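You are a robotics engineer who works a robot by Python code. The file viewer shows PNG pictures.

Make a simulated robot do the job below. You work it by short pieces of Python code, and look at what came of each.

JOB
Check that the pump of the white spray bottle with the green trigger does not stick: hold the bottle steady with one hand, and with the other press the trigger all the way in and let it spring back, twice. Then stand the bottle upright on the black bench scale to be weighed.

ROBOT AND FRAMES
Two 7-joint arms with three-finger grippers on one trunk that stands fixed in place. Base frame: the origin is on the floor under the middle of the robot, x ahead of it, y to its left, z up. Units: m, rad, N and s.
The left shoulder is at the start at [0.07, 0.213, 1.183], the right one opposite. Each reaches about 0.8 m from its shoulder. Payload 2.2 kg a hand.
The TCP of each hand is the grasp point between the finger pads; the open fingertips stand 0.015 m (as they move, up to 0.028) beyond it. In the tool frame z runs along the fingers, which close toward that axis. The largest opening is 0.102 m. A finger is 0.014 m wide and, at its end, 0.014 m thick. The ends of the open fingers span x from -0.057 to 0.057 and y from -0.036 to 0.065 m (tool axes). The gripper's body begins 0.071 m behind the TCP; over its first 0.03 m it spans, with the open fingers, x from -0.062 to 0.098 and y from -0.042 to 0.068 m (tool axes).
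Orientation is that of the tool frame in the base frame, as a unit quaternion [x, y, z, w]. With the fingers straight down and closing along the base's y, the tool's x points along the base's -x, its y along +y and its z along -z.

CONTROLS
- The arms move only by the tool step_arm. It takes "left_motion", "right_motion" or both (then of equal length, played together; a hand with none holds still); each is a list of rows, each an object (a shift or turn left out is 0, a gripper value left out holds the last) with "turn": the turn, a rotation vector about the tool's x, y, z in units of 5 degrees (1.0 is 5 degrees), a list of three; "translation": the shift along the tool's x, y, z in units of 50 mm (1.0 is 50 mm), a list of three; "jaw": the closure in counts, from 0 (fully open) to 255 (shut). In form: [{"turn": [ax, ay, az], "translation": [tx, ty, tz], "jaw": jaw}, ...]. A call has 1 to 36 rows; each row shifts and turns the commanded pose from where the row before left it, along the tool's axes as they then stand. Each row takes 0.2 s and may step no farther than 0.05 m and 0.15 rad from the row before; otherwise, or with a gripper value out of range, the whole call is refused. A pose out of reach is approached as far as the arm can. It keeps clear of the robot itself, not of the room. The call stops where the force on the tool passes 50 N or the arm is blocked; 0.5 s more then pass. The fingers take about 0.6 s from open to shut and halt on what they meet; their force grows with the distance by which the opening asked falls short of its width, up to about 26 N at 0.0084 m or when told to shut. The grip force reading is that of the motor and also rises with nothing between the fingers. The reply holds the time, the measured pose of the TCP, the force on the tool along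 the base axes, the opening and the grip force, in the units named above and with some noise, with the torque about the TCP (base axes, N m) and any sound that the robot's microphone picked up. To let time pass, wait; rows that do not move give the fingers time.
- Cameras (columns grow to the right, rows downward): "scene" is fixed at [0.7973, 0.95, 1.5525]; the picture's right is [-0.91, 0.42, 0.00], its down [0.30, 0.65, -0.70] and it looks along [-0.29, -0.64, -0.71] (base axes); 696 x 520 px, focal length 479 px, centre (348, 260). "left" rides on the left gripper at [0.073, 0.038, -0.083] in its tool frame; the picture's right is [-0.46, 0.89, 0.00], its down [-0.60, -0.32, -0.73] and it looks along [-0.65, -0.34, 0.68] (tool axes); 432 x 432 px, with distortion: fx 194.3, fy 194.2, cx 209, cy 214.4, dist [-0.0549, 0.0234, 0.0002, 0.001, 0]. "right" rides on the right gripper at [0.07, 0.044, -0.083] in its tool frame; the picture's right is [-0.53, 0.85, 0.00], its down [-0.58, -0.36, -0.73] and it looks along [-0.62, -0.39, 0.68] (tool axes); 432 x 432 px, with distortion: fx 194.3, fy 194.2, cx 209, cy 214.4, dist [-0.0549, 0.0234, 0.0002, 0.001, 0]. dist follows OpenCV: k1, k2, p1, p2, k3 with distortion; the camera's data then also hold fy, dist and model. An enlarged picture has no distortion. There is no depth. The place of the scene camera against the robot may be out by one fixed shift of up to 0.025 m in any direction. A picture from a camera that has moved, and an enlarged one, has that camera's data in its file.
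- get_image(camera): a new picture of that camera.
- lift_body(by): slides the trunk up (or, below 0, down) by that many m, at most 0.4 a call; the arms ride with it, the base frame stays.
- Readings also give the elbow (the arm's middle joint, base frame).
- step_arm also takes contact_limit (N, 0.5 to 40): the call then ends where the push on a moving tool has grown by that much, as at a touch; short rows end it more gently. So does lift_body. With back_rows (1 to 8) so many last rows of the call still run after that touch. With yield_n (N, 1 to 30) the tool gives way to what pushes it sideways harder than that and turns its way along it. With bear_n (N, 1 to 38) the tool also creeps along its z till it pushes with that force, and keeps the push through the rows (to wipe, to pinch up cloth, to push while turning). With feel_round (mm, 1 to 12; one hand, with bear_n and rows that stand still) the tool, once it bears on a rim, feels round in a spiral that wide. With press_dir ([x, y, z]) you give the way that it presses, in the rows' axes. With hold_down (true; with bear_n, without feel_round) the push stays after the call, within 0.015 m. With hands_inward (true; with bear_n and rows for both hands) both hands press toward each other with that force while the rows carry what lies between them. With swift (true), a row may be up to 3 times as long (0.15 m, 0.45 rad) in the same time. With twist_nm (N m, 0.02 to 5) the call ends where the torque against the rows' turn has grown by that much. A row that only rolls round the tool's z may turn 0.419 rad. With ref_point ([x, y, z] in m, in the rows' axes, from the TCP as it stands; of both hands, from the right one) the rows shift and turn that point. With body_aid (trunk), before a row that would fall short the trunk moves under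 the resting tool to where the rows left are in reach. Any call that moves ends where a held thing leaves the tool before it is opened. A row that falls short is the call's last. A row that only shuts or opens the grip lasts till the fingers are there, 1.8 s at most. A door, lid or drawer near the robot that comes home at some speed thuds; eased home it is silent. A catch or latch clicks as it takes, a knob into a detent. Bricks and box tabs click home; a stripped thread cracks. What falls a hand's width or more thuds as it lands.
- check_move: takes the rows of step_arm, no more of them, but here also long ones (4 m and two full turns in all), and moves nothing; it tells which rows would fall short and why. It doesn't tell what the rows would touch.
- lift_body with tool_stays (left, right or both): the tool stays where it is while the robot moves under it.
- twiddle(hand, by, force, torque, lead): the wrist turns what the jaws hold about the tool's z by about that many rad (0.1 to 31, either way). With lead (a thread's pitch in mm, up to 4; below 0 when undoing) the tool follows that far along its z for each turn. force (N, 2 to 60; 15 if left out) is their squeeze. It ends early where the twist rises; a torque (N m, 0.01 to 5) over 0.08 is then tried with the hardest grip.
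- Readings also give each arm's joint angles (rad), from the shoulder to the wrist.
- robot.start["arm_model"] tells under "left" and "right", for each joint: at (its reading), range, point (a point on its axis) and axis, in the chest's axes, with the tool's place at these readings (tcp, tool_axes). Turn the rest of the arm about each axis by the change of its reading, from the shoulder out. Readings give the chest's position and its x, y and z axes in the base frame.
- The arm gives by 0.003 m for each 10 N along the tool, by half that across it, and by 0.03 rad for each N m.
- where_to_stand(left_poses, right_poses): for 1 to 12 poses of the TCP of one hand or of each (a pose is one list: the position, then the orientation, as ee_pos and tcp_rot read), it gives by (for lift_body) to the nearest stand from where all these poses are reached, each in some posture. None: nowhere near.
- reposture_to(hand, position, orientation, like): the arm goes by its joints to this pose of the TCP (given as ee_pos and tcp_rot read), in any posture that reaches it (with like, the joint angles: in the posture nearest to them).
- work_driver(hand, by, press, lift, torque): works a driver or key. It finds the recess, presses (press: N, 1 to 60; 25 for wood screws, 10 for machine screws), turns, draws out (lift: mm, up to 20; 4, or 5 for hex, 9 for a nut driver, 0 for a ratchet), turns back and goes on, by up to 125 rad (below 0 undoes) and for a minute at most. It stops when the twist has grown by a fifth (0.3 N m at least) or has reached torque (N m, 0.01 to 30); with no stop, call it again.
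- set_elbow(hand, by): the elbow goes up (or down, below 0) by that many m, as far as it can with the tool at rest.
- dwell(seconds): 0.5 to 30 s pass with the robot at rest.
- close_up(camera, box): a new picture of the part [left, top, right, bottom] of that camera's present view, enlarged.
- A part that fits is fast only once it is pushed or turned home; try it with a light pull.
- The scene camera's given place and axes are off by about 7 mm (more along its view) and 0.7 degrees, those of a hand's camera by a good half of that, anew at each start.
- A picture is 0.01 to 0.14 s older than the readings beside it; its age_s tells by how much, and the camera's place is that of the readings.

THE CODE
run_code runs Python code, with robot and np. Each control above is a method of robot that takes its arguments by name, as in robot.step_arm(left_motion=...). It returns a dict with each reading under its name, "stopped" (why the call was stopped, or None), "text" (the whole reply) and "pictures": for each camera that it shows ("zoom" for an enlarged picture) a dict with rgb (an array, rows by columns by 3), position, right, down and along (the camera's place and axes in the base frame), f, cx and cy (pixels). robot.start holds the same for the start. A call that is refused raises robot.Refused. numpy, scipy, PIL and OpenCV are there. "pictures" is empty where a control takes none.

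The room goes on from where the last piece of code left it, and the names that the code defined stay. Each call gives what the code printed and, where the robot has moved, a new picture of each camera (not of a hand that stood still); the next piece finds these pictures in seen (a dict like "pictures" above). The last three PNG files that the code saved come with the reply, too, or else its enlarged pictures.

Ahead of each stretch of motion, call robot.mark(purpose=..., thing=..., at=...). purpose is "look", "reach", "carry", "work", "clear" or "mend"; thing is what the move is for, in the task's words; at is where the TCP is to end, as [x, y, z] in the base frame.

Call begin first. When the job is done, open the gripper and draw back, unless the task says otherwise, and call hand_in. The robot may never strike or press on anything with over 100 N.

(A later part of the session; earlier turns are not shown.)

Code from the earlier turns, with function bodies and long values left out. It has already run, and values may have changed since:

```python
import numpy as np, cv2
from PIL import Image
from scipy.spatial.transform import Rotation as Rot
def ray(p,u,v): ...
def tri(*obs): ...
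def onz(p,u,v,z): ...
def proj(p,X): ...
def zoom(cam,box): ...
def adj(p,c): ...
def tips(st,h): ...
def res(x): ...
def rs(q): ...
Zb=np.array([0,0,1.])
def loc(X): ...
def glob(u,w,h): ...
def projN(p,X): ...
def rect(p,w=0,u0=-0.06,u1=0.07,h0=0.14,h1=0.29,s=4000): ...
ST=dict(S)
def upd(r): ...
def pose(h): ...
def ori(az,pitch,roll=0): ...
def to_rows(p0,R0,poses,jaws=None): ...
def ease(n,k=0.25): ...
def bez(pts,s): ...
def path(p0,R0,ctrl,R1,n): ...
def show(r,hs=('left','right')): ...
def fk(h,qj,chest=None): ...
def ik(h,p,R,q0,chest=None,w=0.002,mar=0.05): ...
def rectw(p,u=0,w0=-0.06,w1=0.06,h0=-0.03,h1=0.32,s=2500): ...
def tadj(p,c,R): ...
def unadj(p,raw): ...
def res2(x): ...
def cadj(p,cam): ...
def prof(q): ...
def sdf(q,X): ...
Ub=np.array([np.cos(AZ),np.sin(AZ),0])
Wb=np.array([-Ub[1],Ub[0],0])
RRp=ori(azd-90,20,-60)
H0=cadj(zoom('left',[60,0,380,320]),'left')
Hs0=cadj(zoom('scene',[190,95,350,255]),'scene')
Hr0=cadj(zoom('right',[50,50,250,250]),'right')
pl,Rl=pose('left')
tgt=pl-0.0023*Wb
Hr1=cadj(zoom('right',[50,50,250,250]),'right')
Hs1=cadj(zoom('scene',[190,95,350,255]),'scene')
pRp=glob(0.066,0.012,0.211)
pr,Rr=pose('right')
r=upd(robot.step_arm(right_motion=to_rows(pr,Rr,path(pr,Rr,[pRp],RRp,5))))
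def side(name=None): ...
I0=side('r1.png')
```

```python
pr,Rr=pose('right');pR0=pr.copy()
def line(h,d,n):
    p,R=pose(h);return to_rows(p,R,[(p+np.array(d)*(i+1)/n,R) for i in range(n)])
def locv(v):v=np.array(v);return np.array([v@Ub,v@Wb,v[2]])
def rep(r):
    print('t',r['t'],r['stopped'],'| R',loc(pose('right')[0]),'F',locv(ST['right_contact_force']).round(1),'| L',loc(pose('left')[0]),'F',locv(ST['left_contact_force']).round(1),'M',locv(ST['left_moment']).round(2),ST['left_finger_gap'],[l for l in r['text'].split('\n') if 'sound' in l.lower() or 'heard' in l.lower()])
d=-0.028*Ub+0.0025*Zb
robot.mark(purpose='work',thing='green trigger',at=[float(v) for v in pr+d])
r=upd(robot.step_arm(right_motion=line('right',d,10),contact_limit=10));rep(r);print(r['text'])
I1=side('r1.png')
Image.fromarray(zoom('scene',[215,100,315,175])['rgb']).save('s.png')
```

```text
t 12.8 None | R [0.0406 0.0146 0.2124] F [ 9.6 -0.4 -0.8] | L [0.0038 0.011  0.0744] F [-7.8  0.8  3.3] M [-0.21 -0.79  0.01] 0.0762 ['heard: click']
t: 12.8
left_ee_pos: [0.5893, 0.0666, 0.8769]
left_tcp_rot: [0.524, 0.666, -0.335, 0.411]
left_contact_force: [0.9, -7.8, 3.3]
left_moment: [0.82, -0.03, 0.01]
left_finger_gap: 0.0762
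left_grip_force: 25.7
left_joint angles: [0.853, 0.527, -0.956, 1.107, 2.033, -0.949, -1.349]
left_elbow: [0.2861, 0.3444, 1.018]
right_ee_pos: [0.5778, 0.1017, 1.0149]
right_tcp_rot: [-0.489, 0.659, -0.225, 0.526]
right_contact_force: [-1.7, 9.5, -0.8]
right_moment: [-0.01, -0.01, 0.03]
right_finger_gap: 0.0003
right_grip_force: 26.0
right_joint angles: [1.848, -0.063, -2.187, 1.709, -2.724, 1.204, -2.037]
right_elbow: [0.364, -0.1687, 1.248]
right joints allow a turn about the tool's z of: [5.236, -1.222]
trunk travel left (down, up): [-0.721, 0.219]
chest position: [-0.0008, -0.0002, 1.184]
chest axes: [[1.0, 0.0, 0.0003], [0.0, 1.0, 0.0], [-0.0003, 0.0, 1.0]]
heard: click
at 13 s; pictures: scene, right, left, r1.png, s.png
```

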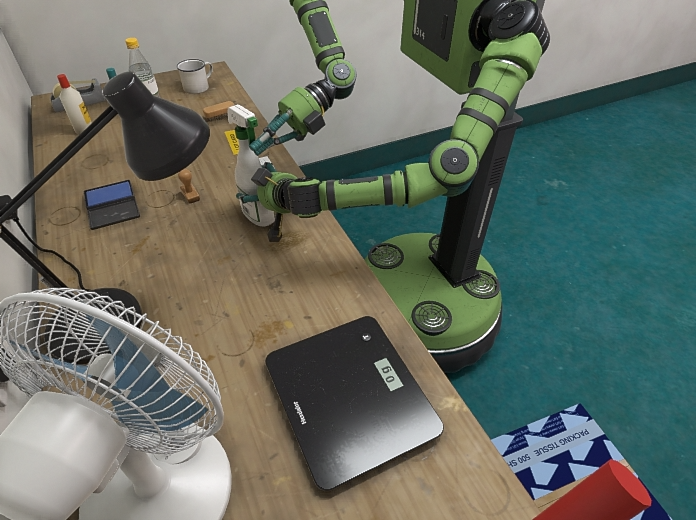

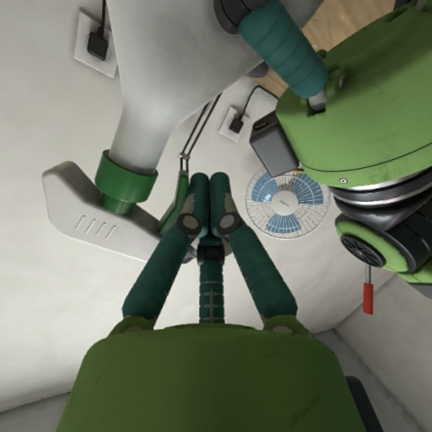

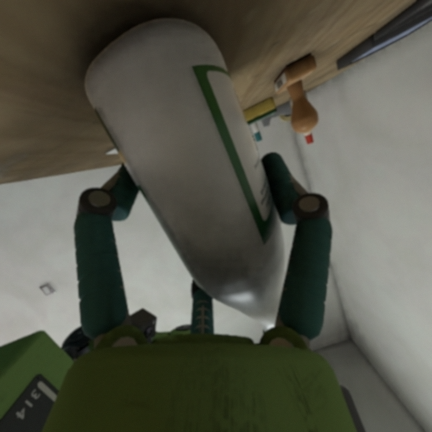

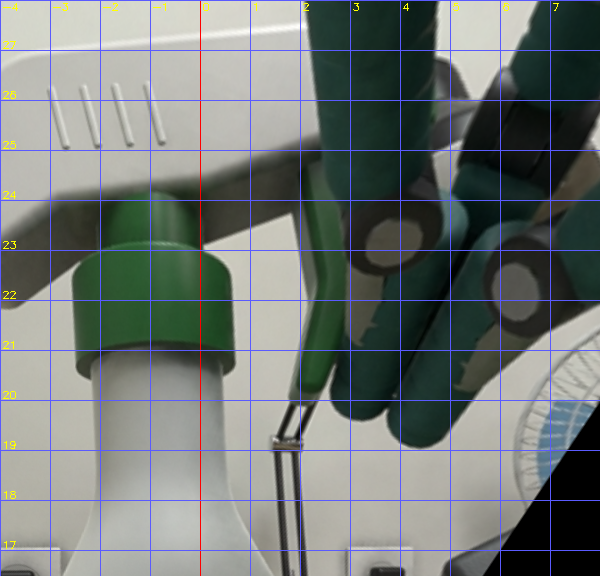

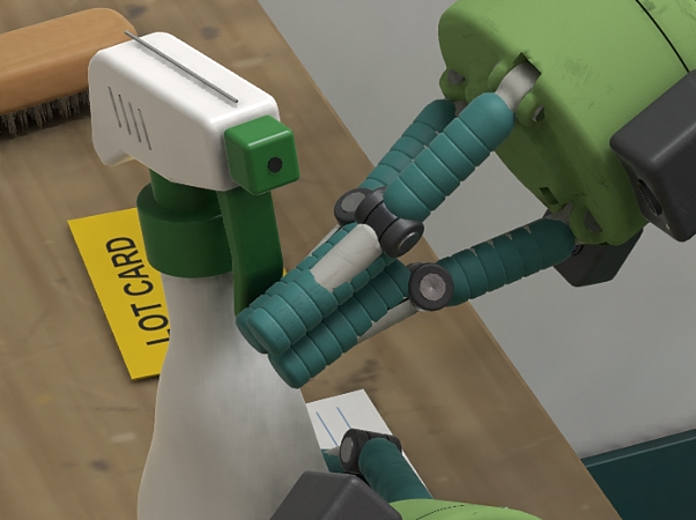

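```python
def meas(im):
    # im from side(): 5000 px/m, u0=-0.04,h1=0.28 ; returns collar centre and trigger edges
    f=cv2.GaussianBlur(im,(0,0),1.2).astype(float);g=(f[...,1]>1.25*f[...,0])&(f[...,1]>1.3*f[...,2])
    n,lab,st,cen=cv2.connectedComponentsWithStats(g.astype(np.uint8))
    ids=sorted([i for i in range(1,n) if st[i,4]>800],key=lambda i:cen[i][0])
    col=lab==ids[0];tr_=lab==ids[-1]
    ys=np.where(col.any(1))[0];wd=col.sum(1);full=np.where(wd>0.95*wd.max())[0];ym=int(full.mean());xs=np.where(col[ym])[0]
    uc=(xs[0]+xs[-1])/2/5-40;hc=280-ym/5
    yb=np.where(tr_.any(1))[0].max();out=[]
    for dy in(20,45,70):
        xs=np.where(tr_[yb-dy])[0];out.append((round(xs[0]/5-40-uc,1),round(xs[-1]/5-40-uc,1)))
    print('collar u,h',round(uc,1),round(hc,1),'tip h',280-yb/5,'trigger edges rel. collar',out)
meas(I0);meas(I1)
d=-0.004*Ub+0.0008*Zb
robot.mark(purpose='work',thing='green trigger',at=[float(v) for v in pose('right')[0]+d])
r=upd(robot.step_arm(right_motion=line('right',d,2),contact_limit=8));rep(r)
I2=side();meas(I2)
Image.fromarray(np.hstack([I1,I2])).save('r1.png')
```

```text
Traceback (most recent call last):
  File "code24", line 13, in <module>
    meas(I0);meas(I1)
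    ~~~~^^^^
  File "code24", line 11, in meas
    xs=np.where(tr_[yb-dy])[0];out.append((round(xs[0]/5-40-uc,1),round(xs[-1]/5-40-uc,1)))
                                                 ~~^^^
IndexError: index 0 is out of bounds for axis 0 with size 0
at 13 s; pictures: none, as the robot has not moved
```

```python
for pt in [(150,320),(320,350),(312,385),(360,395),(400,80)]:print(pt,I1[pt[1]-2:pt[1]+3,pt[0]-2:pt[0]+3].mean((0,1)))
def meas(im):
    f=cv2.GaussianBlur(im,(0,0),1.5).astype(float);g=(f[...,1]-f[...,0]>12)&(f[...,1]-f[...,2]>20)
    n,lab,st,cen=cv2.connectedComponentsWithStats(g.astype(np.uint8))
    ids=sorted([i for i in range(1,n) if st[i,4]>1500 and cen[i][1]>200],key=lambda i:cen[i][0])
    col=lab==ids[0];tr_=lab==ids[min(1,len(ids)-1)]
    wd=col.sum(1);full=np.where(wd>0.95*wd.max())[0];ym=int(full.mean());xs=np.where(col[ym])[0]
    uc=(xs[0]+xs[-1])/2/5-40;hc=280-ym/5
    yb=np.where(tr_.any(1))[0].max();out=[]
    for dy in(20,45,70):
        xs=np.where(tr_[yb-dy])[0]
        if len(xs):out.append((float(round(xs[0]/5-40-uc,1)),float(round(xs[-1]/5-40-uc,1))))
    print('collar u,h',round(uc,1),round(hc,1),'tip h',280-yb/5,'trigger edges rel. collar',out)
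meas(I0);meas(I1)
```

```text
(150, 320) [52.12 86.04 88.04]
(320, 350) [49.76 77.96 84.76]
(312, 385) [26.   54.24 25.76]
(360, 395) [25.36 46.6  40.32]
(400, 80) [28.96 44.44 71.8 ]
collar u,h -5.0 215.0 tip h 220.6 trigger edges rel. collar [(-4.4, 4.4)]
collar u,h -15.0 215.6 tip h 220.6 trigger edges rel. collar [(-4.4, 4.4)]
at 13 s; pictures: none, as the robot has not moved
```

```python
_meas=meas
def meas(im):
    m=((im==(90,90,255)).all(-1)|(im==(255,0,0)).all(-1)).astype(np.uint8)
    try:_meas(cv2.inpaint(im,m,2,cv2.INPAINT_TELEA))
    except Exception as e:print('meas failed',e)
meas(I0);meas(I1)
d=-0.004*Ub+0.0008*Zb
robot.mark(purpose='work',thing='green trigger',at=[float(v) for v in pose('right')[0]+d])
r=upd(robot.step_arm(right_motion=line('right',d,2),contact_limit=8));rep(r)
I2=side();meas(I2)
Image.fromarray(np.hstack([I1,I2])).save('r1.png')
```

```text
collar u,h -0.4 215.8 tip h 197.6 trigger edges rel. collar [(37.8, 43.2), (37.8, 44.0), (38.4, 44.8)]
collar u,h -9.6 219.2 tip h 201.8 trigger edges rel. collar [(29.6, 35.0), (30.6, 36.8), (31.8, 38.0)]
t 13.7 None | R [0.0379 0.0149 0.214 ] F [ 8.7 -1.1 -1.6] | L [0.0027 0.0125 0.0756] F [-8.9  0.7  3.6] M [-0.22 -0.85 -0.04] 0.0762 []
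collar u,h -12.6 218.2 tip h 201.2 trigger edges rel. collar [(29.0, 34.8), (30.2, 36.4), (31.4, 37.8)]
at 14 s; pictures: scene, right, r1.png
```

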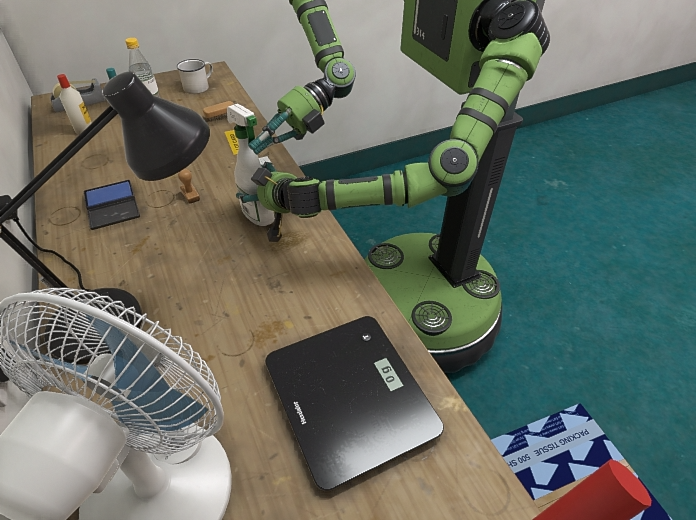

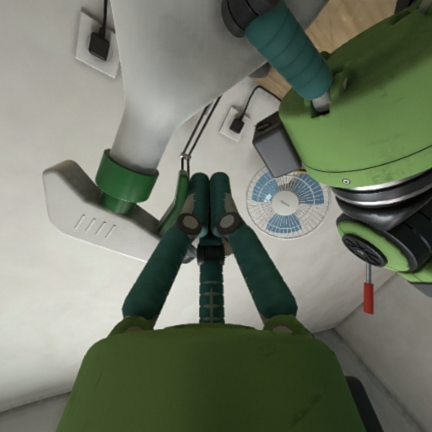

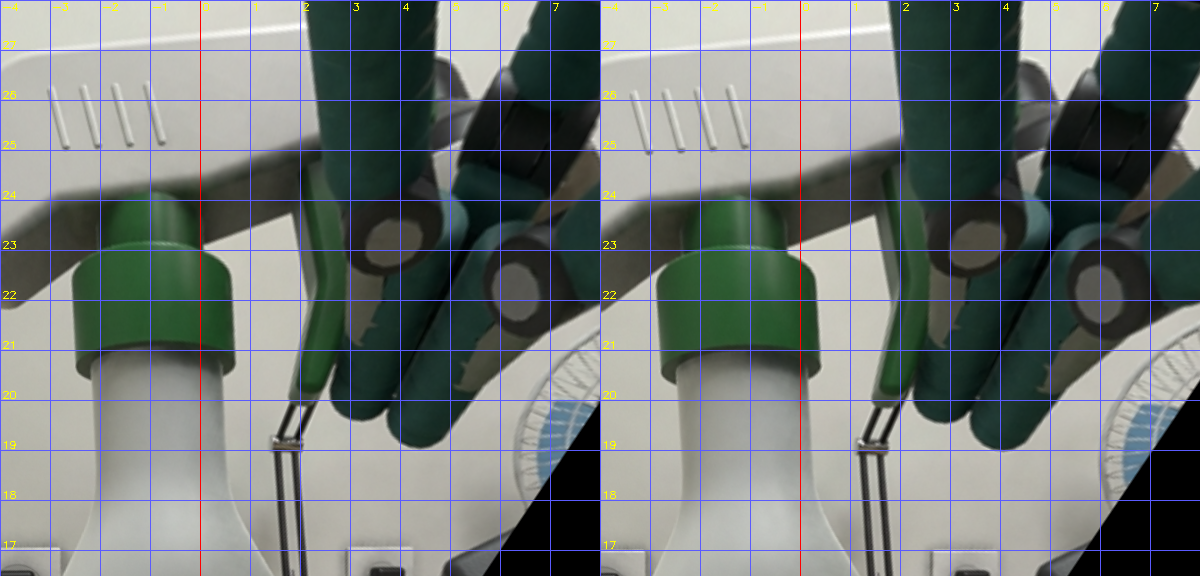

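```python
def rel(h,d,rv,n,still=0):
    p,R=pose(h)
    ps=[(p+np.array(d)*(i+1)/n,Rot.from_rotvec(np.array(rv)*(i+1)/n)*R) for i in range(n)]
    return to_rows(p,R,ps+[ps[-1]]*still)
RLhold=Rot.from_quat([0.5185,0.664,-0.343,0.416])
def lrot():print('left rot',locv((pose('left')[1]*RLhold.inv()).as_rotvec()).round(3))
lrot()
d=0.003*Ub-0.0028*Zb
robot.mark(purpose='work',thing='white spray bottle',at=[float(v) for v in pose('left')[0]+d])
r=upd(robot.step_arm(left_motion=rel('left',d,0.015*Wb,2,3)));rep(r);lrot()
I3=side();meas(I3)
Image.fromarray(np.hstack([I2,I3])).save('r1.png')
```

```text
left rot [-0.01  -0.022 -0.006]
t 14.8 None | R [0.0378 0.0152 0.2124] F [10.6 -1.2 -3.2] | L [0.0046 0.0131 0.0748] F [-11.5  -0.1   7.6] M [-0.16 -0.68 -0.09] 0.0762 []
left rot [-0.011 -0.004 -0.003]
collar u,h -10.4 218.2 tip h 201.6 trigger edges rel. collar [(26.8, 32.6), (28.6, 34.2), (29.8, 35.6)]
at 15 s; pictures: scene, r1.png
```

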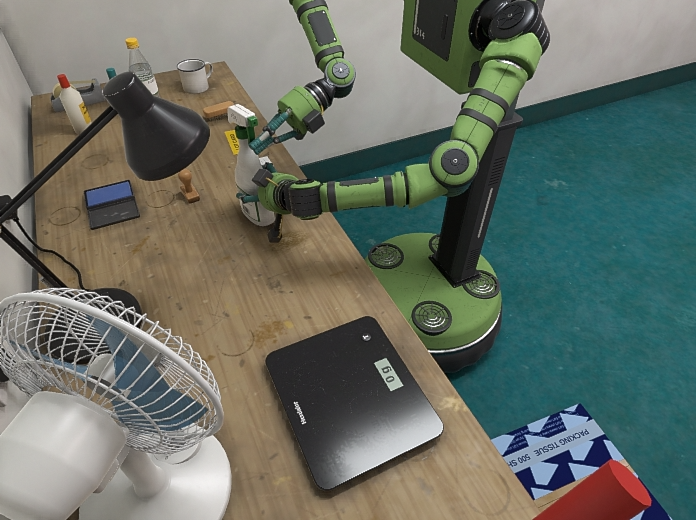

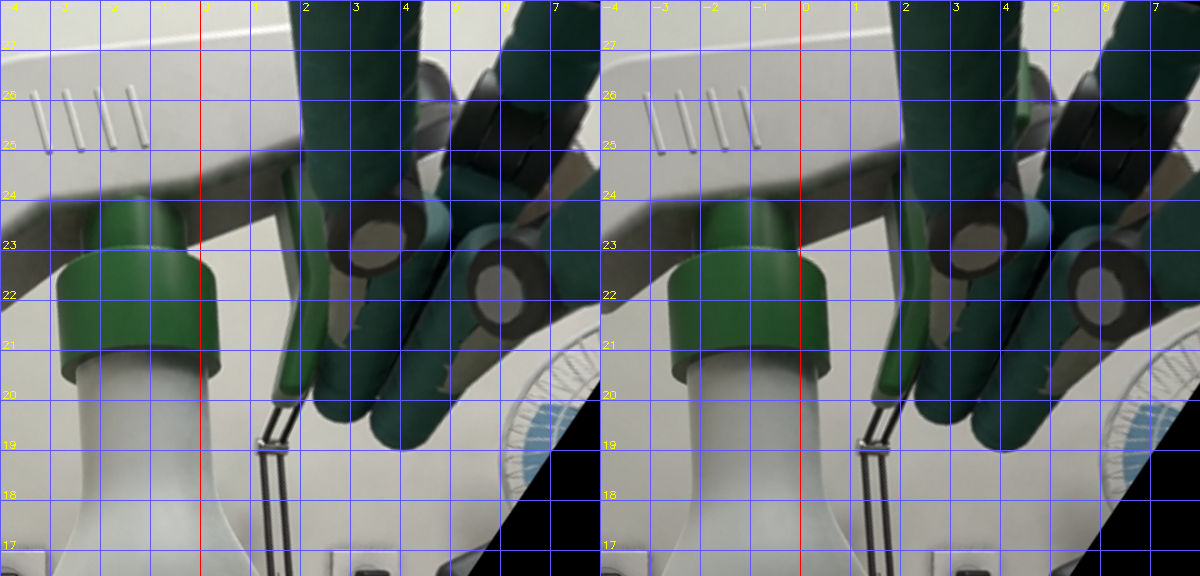

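```python
d=0.0035*Ub-0.0038*Zb;dr=-0.001*Ub-0.0035*Zb
robot.mark(purpose='work',thing='green trigger',at=[float(v) for v in pose('right')[0]+dr])
r=upd(robot.step_arm(left_motion=rel('left',d,0.016*Wb,2,2),right_motion=rel('right',dr,np.zeros(3),2,2)));rep(r);lrot()
I4=side();meas(I4)
Image.fromarray(np.hstack([I3,I4])).save('r1.png')
```

```text
t 15.8 None | R [0.0382 0.0172 0.2089] F [11.6 -0.1 -2.8] | L [0.0057 0.0127 0.0729] F [-13.9  -0.8  11.8] M [-0.1 -0.6  0. ] 0.0762 []
left rot [-0.009  0.023 -0.005]
collar u,h -7.3 218.0 tip h 201.0 trigger edges rel. collar [(23.3, 29.1), (25.3, 31.3), (27.5, 32.5)]
at 16 s; pictures: scene, right, r1.png
```

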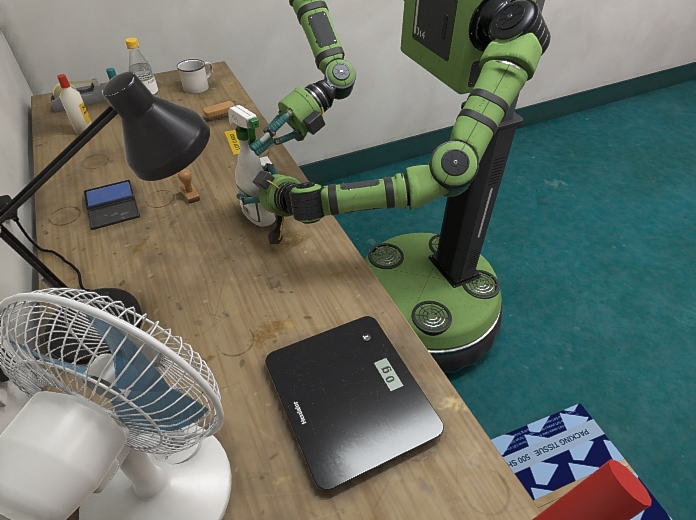

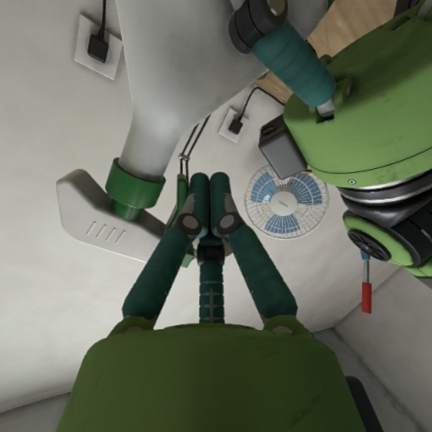

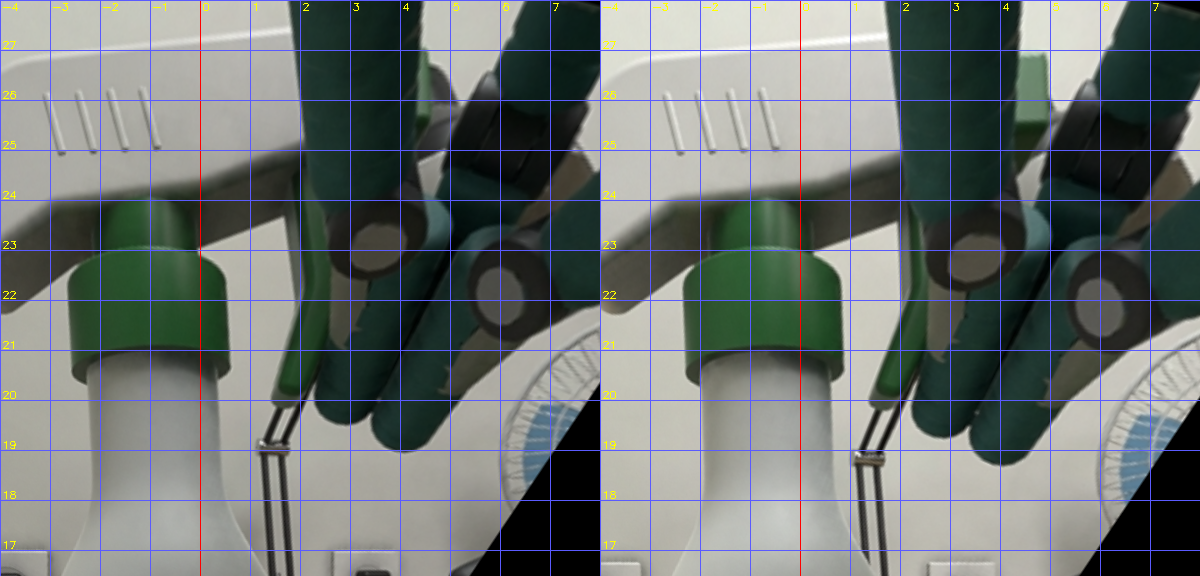

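```python
d=0.0025*Ub-0.003*Zb;dr=-0.002*Ub-0.002*Zb-0.001*Wb
robot.mark(purpose='work',thing='green trigger',at=[float(v) for v in pose('right')[0]+dr])
r=upd(robot.step_arm(left_motion=rel('left',d,0.0*Wb,2,2),right_motion=rel('right',dr,np.zeros(3),2,2)));rep(r);lrot()
I5=side();meas(I5)
Image.fromarray(np.hstack([I4,I5])).save('r1.png')
```

```text
t 16.6 None | R [0.0365 0.0172 0.208 ] F [11.8  2.6 -1.2] | L [0.0061 0.0126 0.0728] F [-16.5  -2.4  13.6] M [ 0.1  -0.41 -0.13] 0.0762 []
left rot [-0.006  0.033 -0.006]
collar u,h -7.0 218.2 tip h 201.8 trigger edges rel. collar [(23.8, 29.4), (25.6, 31.4), (27.8, 31.8)]
at 17 s; pictures: scene, r1.png
```

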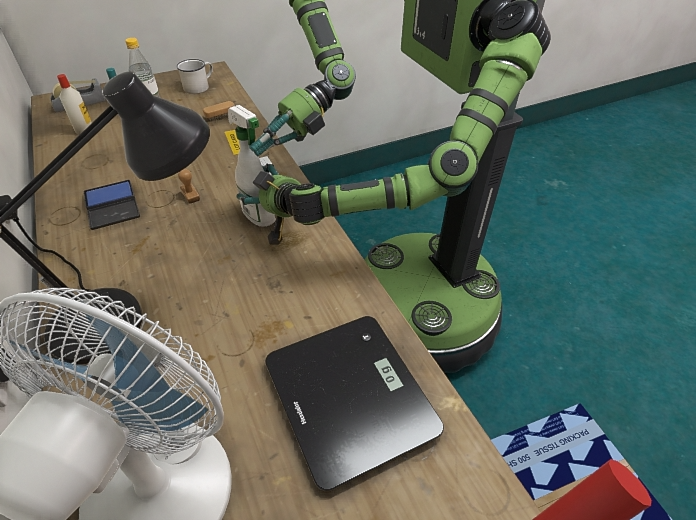

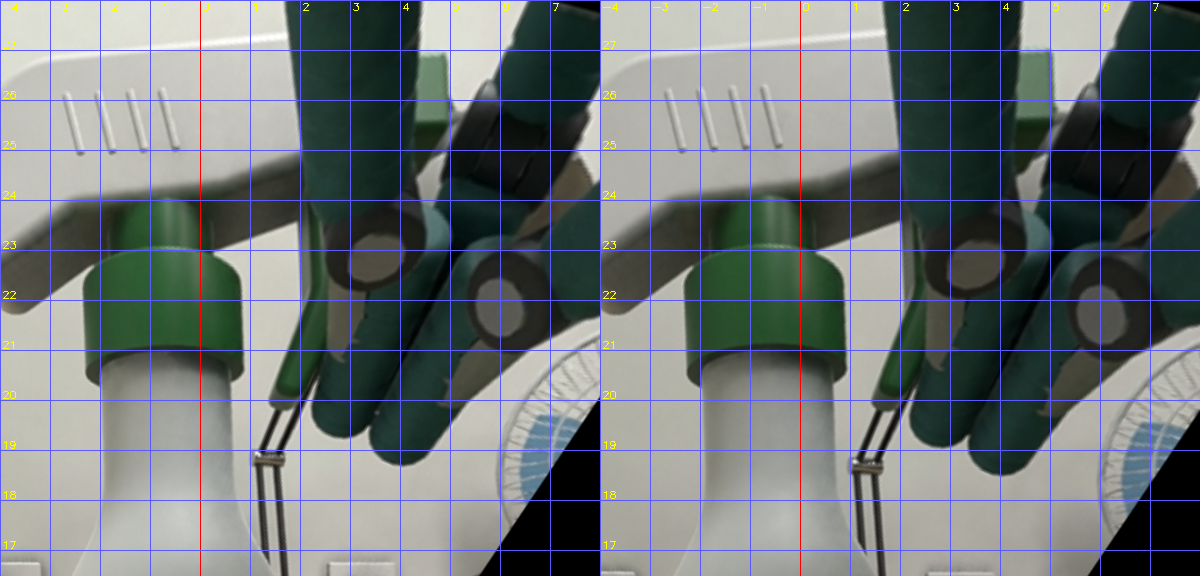

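```python
d=0.002*Ub-0.003*Zb+0.001*Wb*0;dr=-0.003*Ub
robot.mark(purpose='work',thing='green trigger',at=[float(v) for v in pose('right')[0]+dr])
r=upd(robot.step_arm(left_motion=rel('left',d,0.0*Wb,2,2),right_motion=rel('right',dr,np.zeros(3),2,2)));rep(r);lrot()
I6=side();meas(I6)
Image.fromarray(np.hstack([I5,I6])).save('r1.png')
Image.fromarray(zoom('scene',[215,100,315,175])['rgb']).save('s.png')
Image.fromarray(robot.get_image(camera='left')['pictures']['left']['rgb']).save('l.png')
```

```text
t 17.5 None | R [0.0356 0.0173 0.2067] F [12.5  1.7 -1.5] | L [0.0064 0.0133 0.0741] F [-18.6  -2.   17.9] M [ 0.14 -0.24 -0.17] 0.0762 []
left rot [-0.006  0.045 -0.012]
collar u,h -9.3 218.6 tip h 202.4 trigger edges rel. collar [(23.7, 29.7), (25.5, 31.3), (27.3, 31.3)]
at 18 s; pictures: scene, r1.png, s.png, l.png
```

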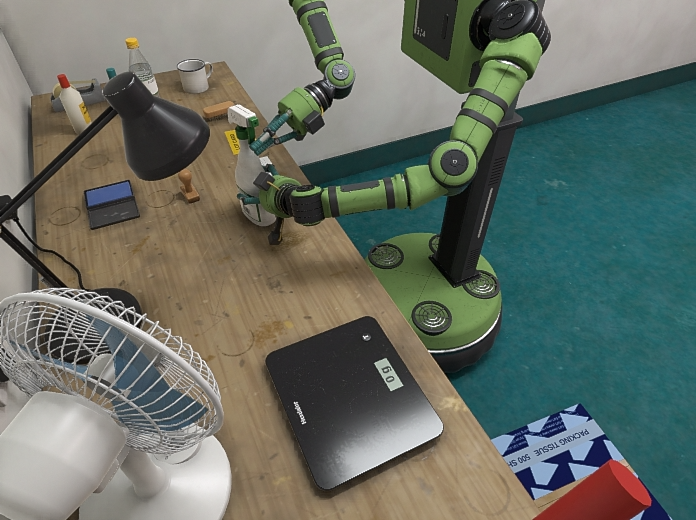

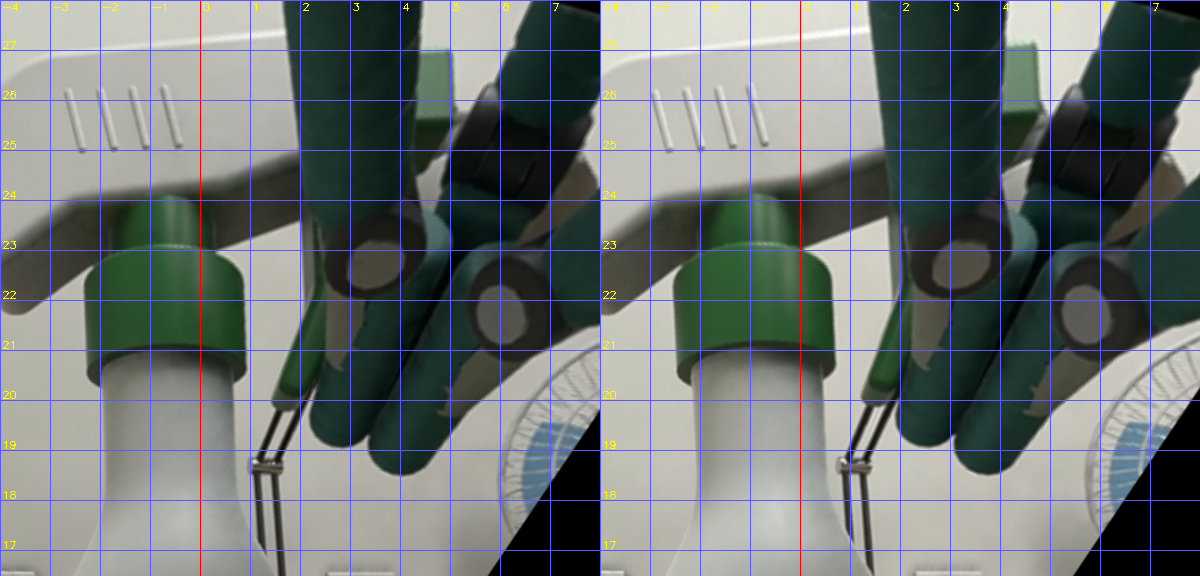

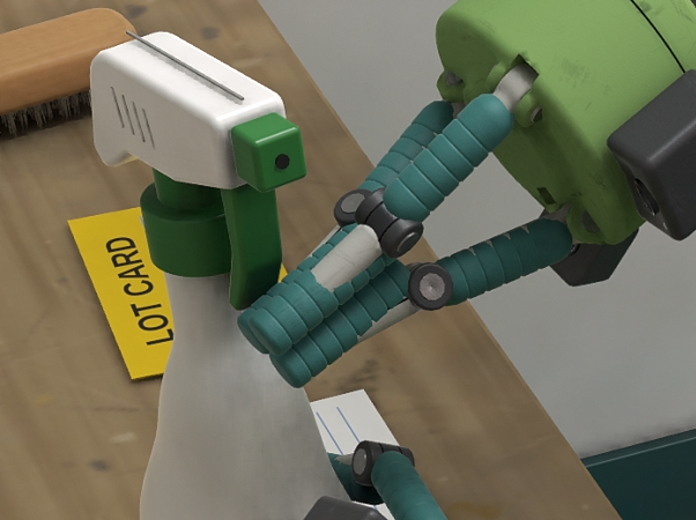

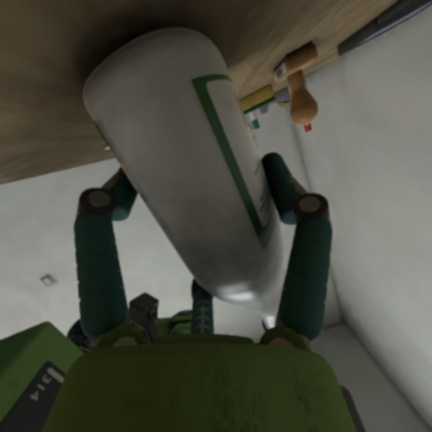

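```python
def clean(im):
    m=((im==(90,90,255)).all(-1)|(im==(255,0,0)).all(-1)).astype(np.uint8);return cv2.inpaint(im,m,2,cv2.INPAINT_TELEA)
def reg(im,ref):
    a=cv2.cvtColor(clean(im),cv2.COLOR_RGB2GRAY).astype(np.float32);b=cv2.cvtColor(clean(ref),cv2.COLOR_RGB2GRAY).astype(np.float32)
    t=b[185:420,20:265];res_=cv2.matchTemplate(a,t,cv2.TM_CCOEFF_NORMED);_,_,_,ml=cv2.minMaxLoc(res_)
    t=b[185:565,20:262];W=np.array([[1,0,ml[0]],[0,1,ml[1]]],np.float32)
    cc,W=cv2.findTransformECC(t,a,W,cv2.MOTION_EUCLIDEAN,(3,200,1e-7),None,5)
    W2=W.copy();W2[:,2]-=W[:,:2]@[20,185]
    return cv2.warpAffine(clean(im),W2,(600,576),flags=cv2.INTER_LINEAR+cv2.WARP_INVERSE_MAP),np.arctan2(W[1,0],W[0,0]),cc
def edge(im):
    g=cv2.GaussianBlur(cv2.cvtColor(im,cv2.COLOR_RGB2GRAY).astype(float),(0,0),1.2);pts=[]
    for y in range(325,388):
        row=g[y,255:420];bg=row[:5].mean();i=np.argmax(row<0.78*bg);pts.append((y,255+i-1+(row[i-1]-0.78*bg)/(row[i-1]-row[i])))
    pts=np.array(pts);k=np.polyfit(pts[:,0]-385,pts[:,1],1);return np.arctan(-k[0]),k[1]/5
outs=[]
for i,im in enumerate([I0,I1,I2,I3,I4,I5,I6]):
    w_,a,cc=reg(im,I5);outs.append(w_[150:450,150:450]);print(i,round(float(a),3),round(cc,3),np.round(edge(w_),3))
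Image.fromarray(np.vstack([np.hstack(outs[:4]),np.hstack(outs[4:]+[outs[0]])])).save('r1.png')
```

```text
0 0.025 0.959 [ 0.026 69.614]
1 -0.014 0.981 [ 0.236 60.553]
2 -0.026 0.979 [ 0.249 60.073]
3 -0.02 0.98 [ 0.299 57.973]
4 -0.015 0.991 [ 0.379 54.747]
5 0.0 1.0 [ 0.37  55.053]
6 -0.005 0.994 [ 0.35 55.04]
at 18 s; pictures: r1.png
```

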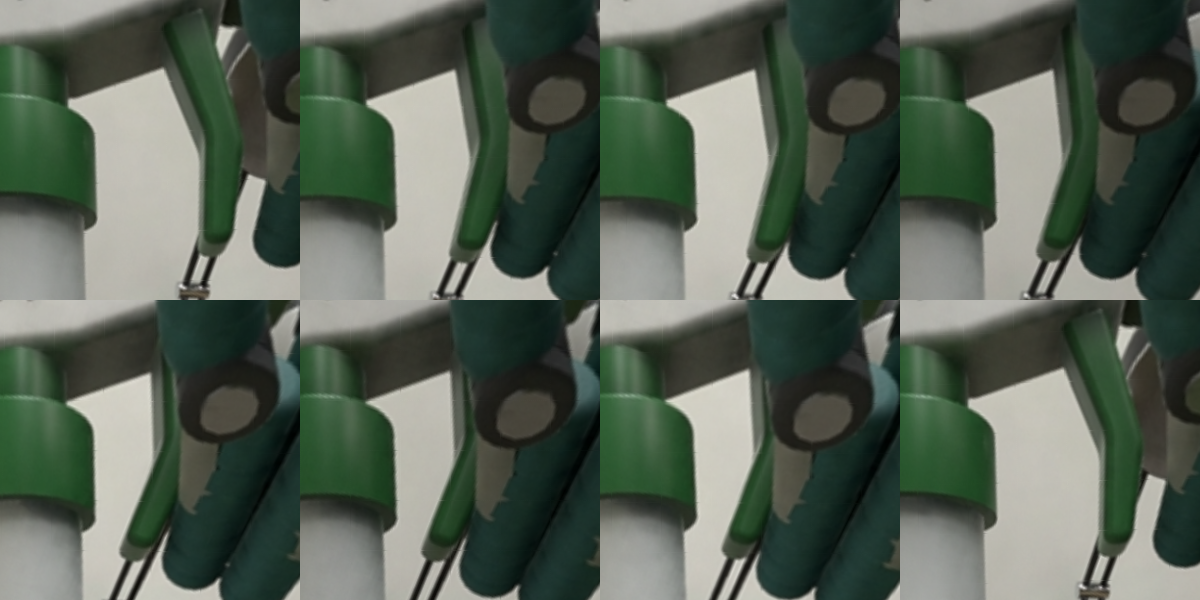

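```python
d=0.001*Ub-0.001*Zb;dr=-0.0015*Ub
robot.mark(purpose='work',thing='green trigger',at=[float(v) for v in pose('right')[0]+dr])
r=upd(robot.step_arm(left_motion=rel('left',d,0.012*Wb,1,0),right_motion=rel('right',dr,np.zeros(3),1,0)));rep(r);lrot()
I7=side();meas(I7);w_,a,cc=reg(I7,I5);print(a,cc,edge(w_))
Image.fromarray(np.hstack([I6,I7])).save('r1.png')
```

```text
t 18.3 None | R [0.0351 0.0175 0.2067] F [13.6  2.5 -0.9] | L [0.0067 0.0134 0.074 ] F [-17.2  -2.8  18.7] M [ 0.17 -0.26 -0.18] 0.0762 []
left rot [-0.005  0.055 -0.015]
collar u,h -9.9 219.0 tip h 202.6 trigger edges rel. collar [(23.5, 29.3), (25.3, 30.9), (27.3, 31.1)]
-0.0054998705 0.9913064165283798 (np.float64(0.3515492513945439), np.float64(54.96304898461841))
at 18 s; pictures: scene, r1.png
```

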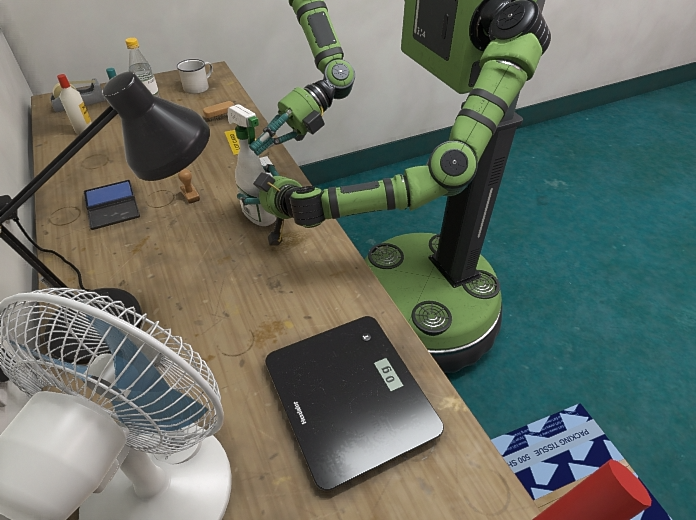

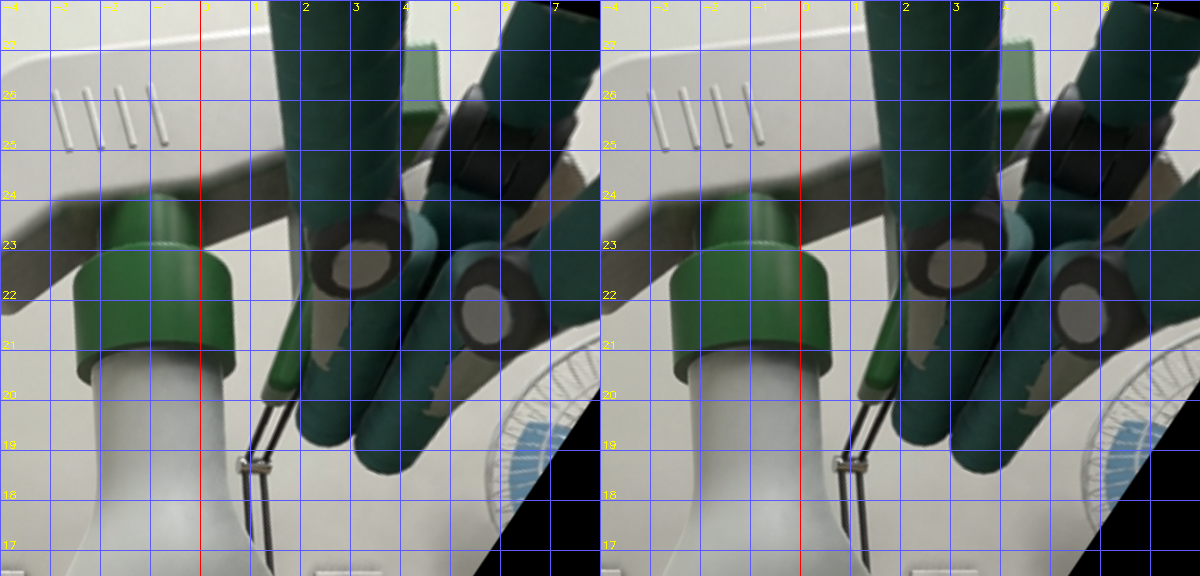

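```python
def relE(h,d,rv,n,still=0,k=0.3):
    p,R=pose(h)
    ps=[(p+np.array(d)*s,Rot.from_rotvec(np.array(rv)*s)*R) for s in ease(n,k)]
    return to_rows(p,R,ps+[ps[-1]]*still)
d=-0.007*Ub+0.001*Zb;dr=0.039*Ub+0.001*Zb-0.002*Wb
robot.mark(purpose='work',thing='green trigger',at=[float(v) for v in glob(0.0645,0.011,0.208)])
r=upd(robot.step_arm(left_motion=relE('left',d,-0.01*Wb,6),right_motion=relE('right',dr,np.zeros(3),6)));rep(r);lrot()
I8=side();meas(I8);w_,a,cc=reg(I8,I5);print(a,cc,edge(w_))
Image.fromarray(np.hstack([I0,I8])).save('r1.png')
```

```text
t 20.9 None | R [0.066  0.0091 0.2072] F [0.3 0.4 0.2] | L [0.0094 0.0129 0.0722] F [-1.6  2.  16. ] M [0.02 0.66 0.08] 0.0762 []
left rot [-0.007  0.063  0.006]
collar u,h 2.9 215.8 tip h 197.6 trigger edges rel. collar [(37.3, 42.7), (37.9, 43.5), (38.3, 44.3)]
0.031598937 0.9495030626827443 (np.float64(0.1570992012873728), np.float64(68.00704126609688))
at 21 s; pictures: scene, right, left, r1.png
```

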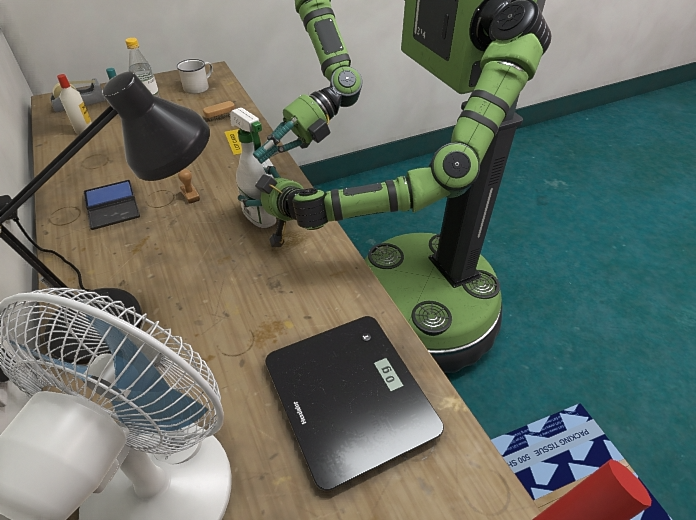

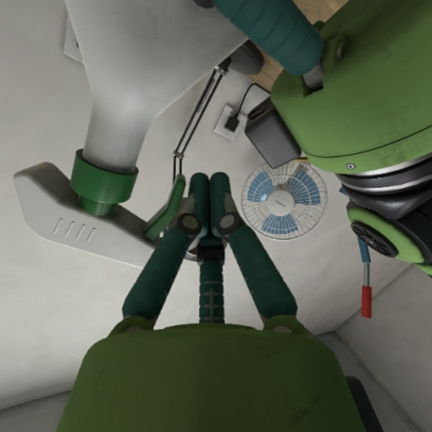

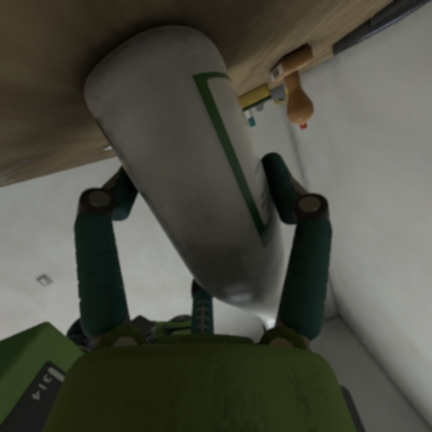

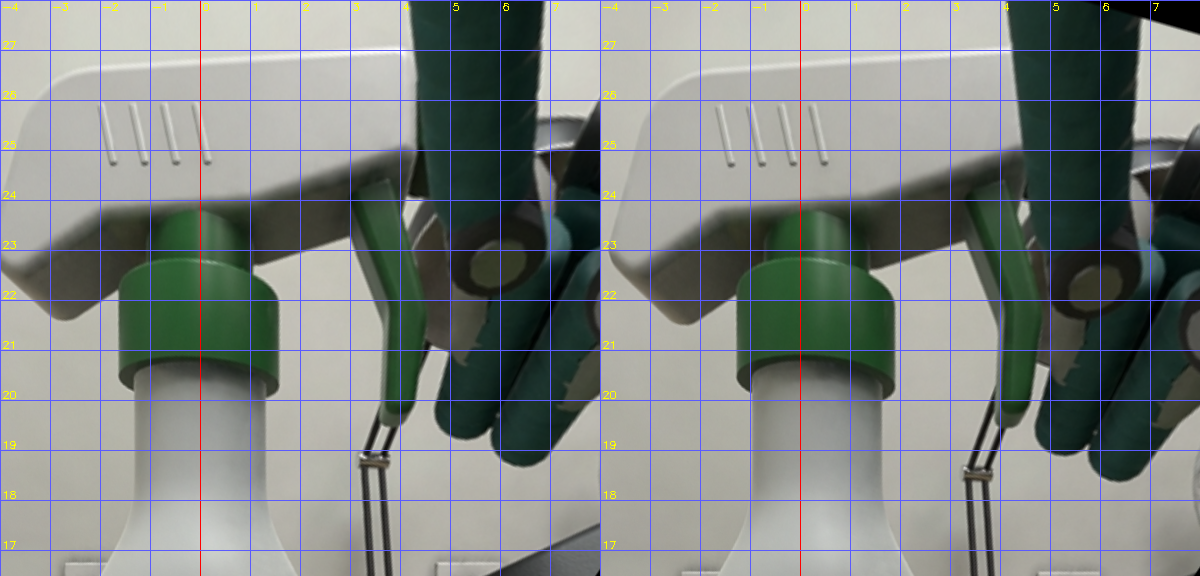

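```python
d=0.008*Ub-0.001*Zb;dr=-0.036*Ub-0.001*Zb
robot.mark(purpose='work',thing='green trigger',at=[float(v) for v in glob(0.037,0.014,0.207)])
r=upd(robot.step_arm(left_motion=relE('left',d,0.012*Wb,8,2),right_motion=relE('right',dr,np.zeros(3),8,2)));rep(r);lrot()
I9=side();meas(I9);w_,a,cc=reg(I9,I5);print(a,cc,edge(w_))
Image.fromarray(np.hstack([I7,I9])).save('r1.png')
```

```text
t 23.0 None | R [0.0358 0.0124 0.2069] F [12.9  2.1 -1.4] | L [0.008  0.0123 0.0728] F [-19.7  -2.8  19.3] M [ 0.15 -0.21 -0.16] 0.0762 ['heard: click']
left rot [-0.006  0.057 -0.006]
collar u,h -8.8 219.0 tip h 202.4 trigger edges rel. collar [(24.6, 29.6), (26.2, 30.8), (28.0, 30.8)]
-0.008027758 0.9858742666573067 (np.float64(0.350471552711043), np.float64(55.10772008283068))
at 23 s; pictures: scene, right, r1.png
```

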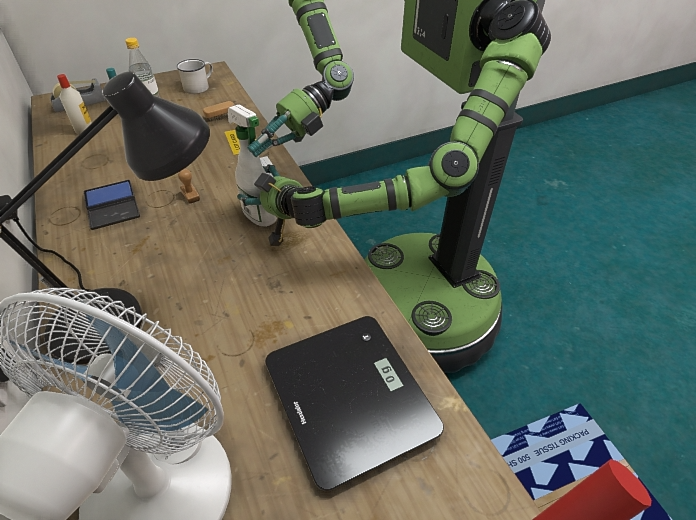

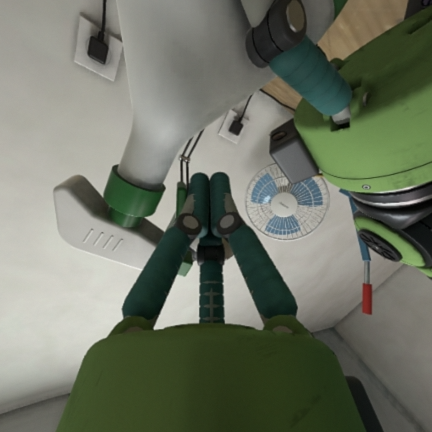

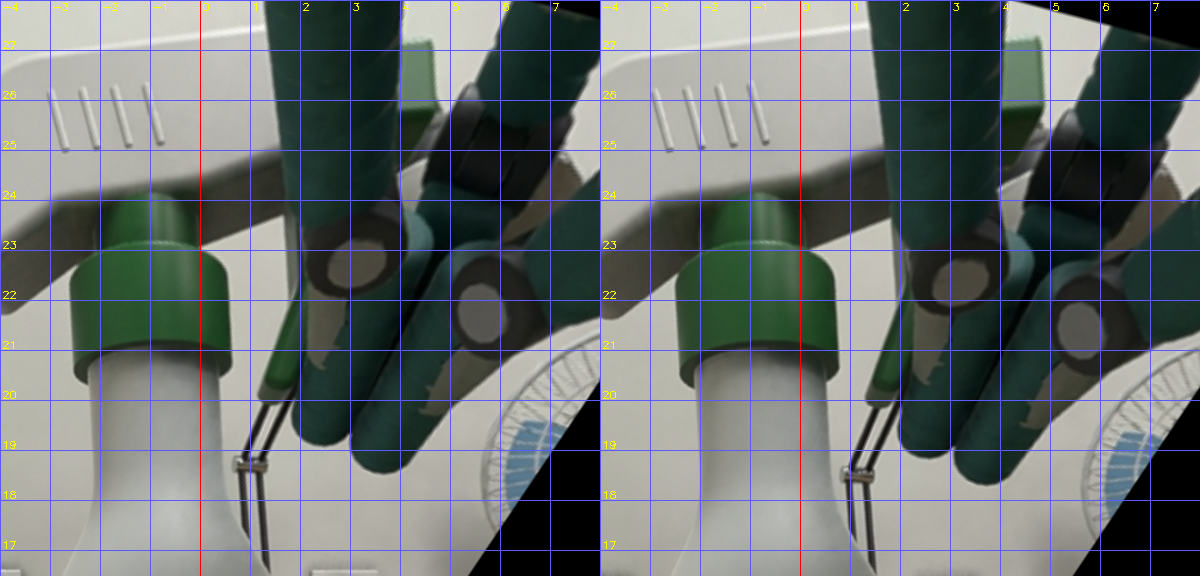

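```python
pr,Rr=pose('right');pl,Rl=pose('left')
offs=[(0.004,0,0),(0.013,0,0),(0.024,0,0),(0.034,0,0),(0.041,0.001,0.001),(0.046,0.009,0.004),(0.047,0.026,0.010),(0.043,0.050,0.018),(0.032,0.078,0.028),(0.014,0.104,0.038),(-0.008,0.127,0.047),(-0.030,0.145,0.054),(-0.046,0.156,0.058),(-0.052,0.160,0.060)]
PR=[(pr+a*Ub+b*Wb+c*Zb,Rr) for a,b,c in offs]
rowsR=to_rows(pr,Rr,PR,[255]*9+[190,120,60,0,0])
rowsL=relE('left',-0.008*Ub+0.001*Zb,-0.012*Wb,5,9)
ck=robot.check_move(left_motion=rowsL,right_motion=rowsR)['text'];print(ck)
if 'short' not in ck:
    robot.mark(purpose='clear',thing='green trigger',at=[float(v) for v in PR[-1][0]])
    r=upd(robot.step_arm(left_motion=rowsL,right_motion=rowsR));rep(r);lrot();print(r['text'])
    Hr2=cadj(zoom('right',[110,130,290,310]),'right')
    Image.fromarray(rect(Hr2,0.006,-0.06,0.1,0.13,0.29,5000)).save('r1.png')
    Hs2=cadj(zoom('scene',[190,95,350,255]),'scene');Image.fromarray(np.hstack([Hs1['rgb'],Hs2['rgb']])).save('s.png')
```

```text
every row is in reach
t 26.5 None | R [-0.0196  0.1704  0.2655] F [ 0.1 -0.  -0.3] | L [0.012  0.0121 0.0713] F [-0.   2.3 14.4] M [-0.07  0.51 -0.03] 0.0762 []
left rot [-0.006  0.066  0.002]
t: 26.5
left_ee_pos: [0.5865, 0.0743, 0.8738]
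left_tcp_rot: [0.508, 0.649, -0.358, 0.439]
left_contact_force: [-2.2, -0.5, 14.4]
left_moment: [-0.48, -0.18, -0.03]
left_finger_gap: 0.0762
left_grip_force: 25.7
left_joint angles: [0.796, 0.504, -0.873, 1.045, 2.1, -0.99, -1.468]
left_elbow: [0.2794, 0.3397, 1.0003]
right_ee_pos: [0.4389, 0.0088, 1.068]
right_tcp_rot: [-0.483, 0.658, -0.232, 0.528]
right_contact_force: [0.0, 0.1, -0.3]
right_moment: [0.0, 0.02, 0.0]
right_finger_gap: 0.1001
right_grip_force: 0.0
right_joint angles: [2.053, 0.148, -2.121, 2.445, -2.662, 1.639, -1.874]
right_elbow: [0.3428, -0.2345, 1.3101]
left joints allow a turn about the tool's z of: [1.571, -4.712]
right joints allow a turn about the tool's z of: [5.236, -1.571]
trunk travel left (down, up): [-0.721, 0.219]
chest position: [-0.0025, -0.0007, 1.1826]
chest axes: [[1.0, 0.0, 0.0025], [0.0, 1.0, 0.0001], [-0.0025, -0.0001, 1.0]]
at 26 s; pictures: scene, right, left, r1.png, s.png
```

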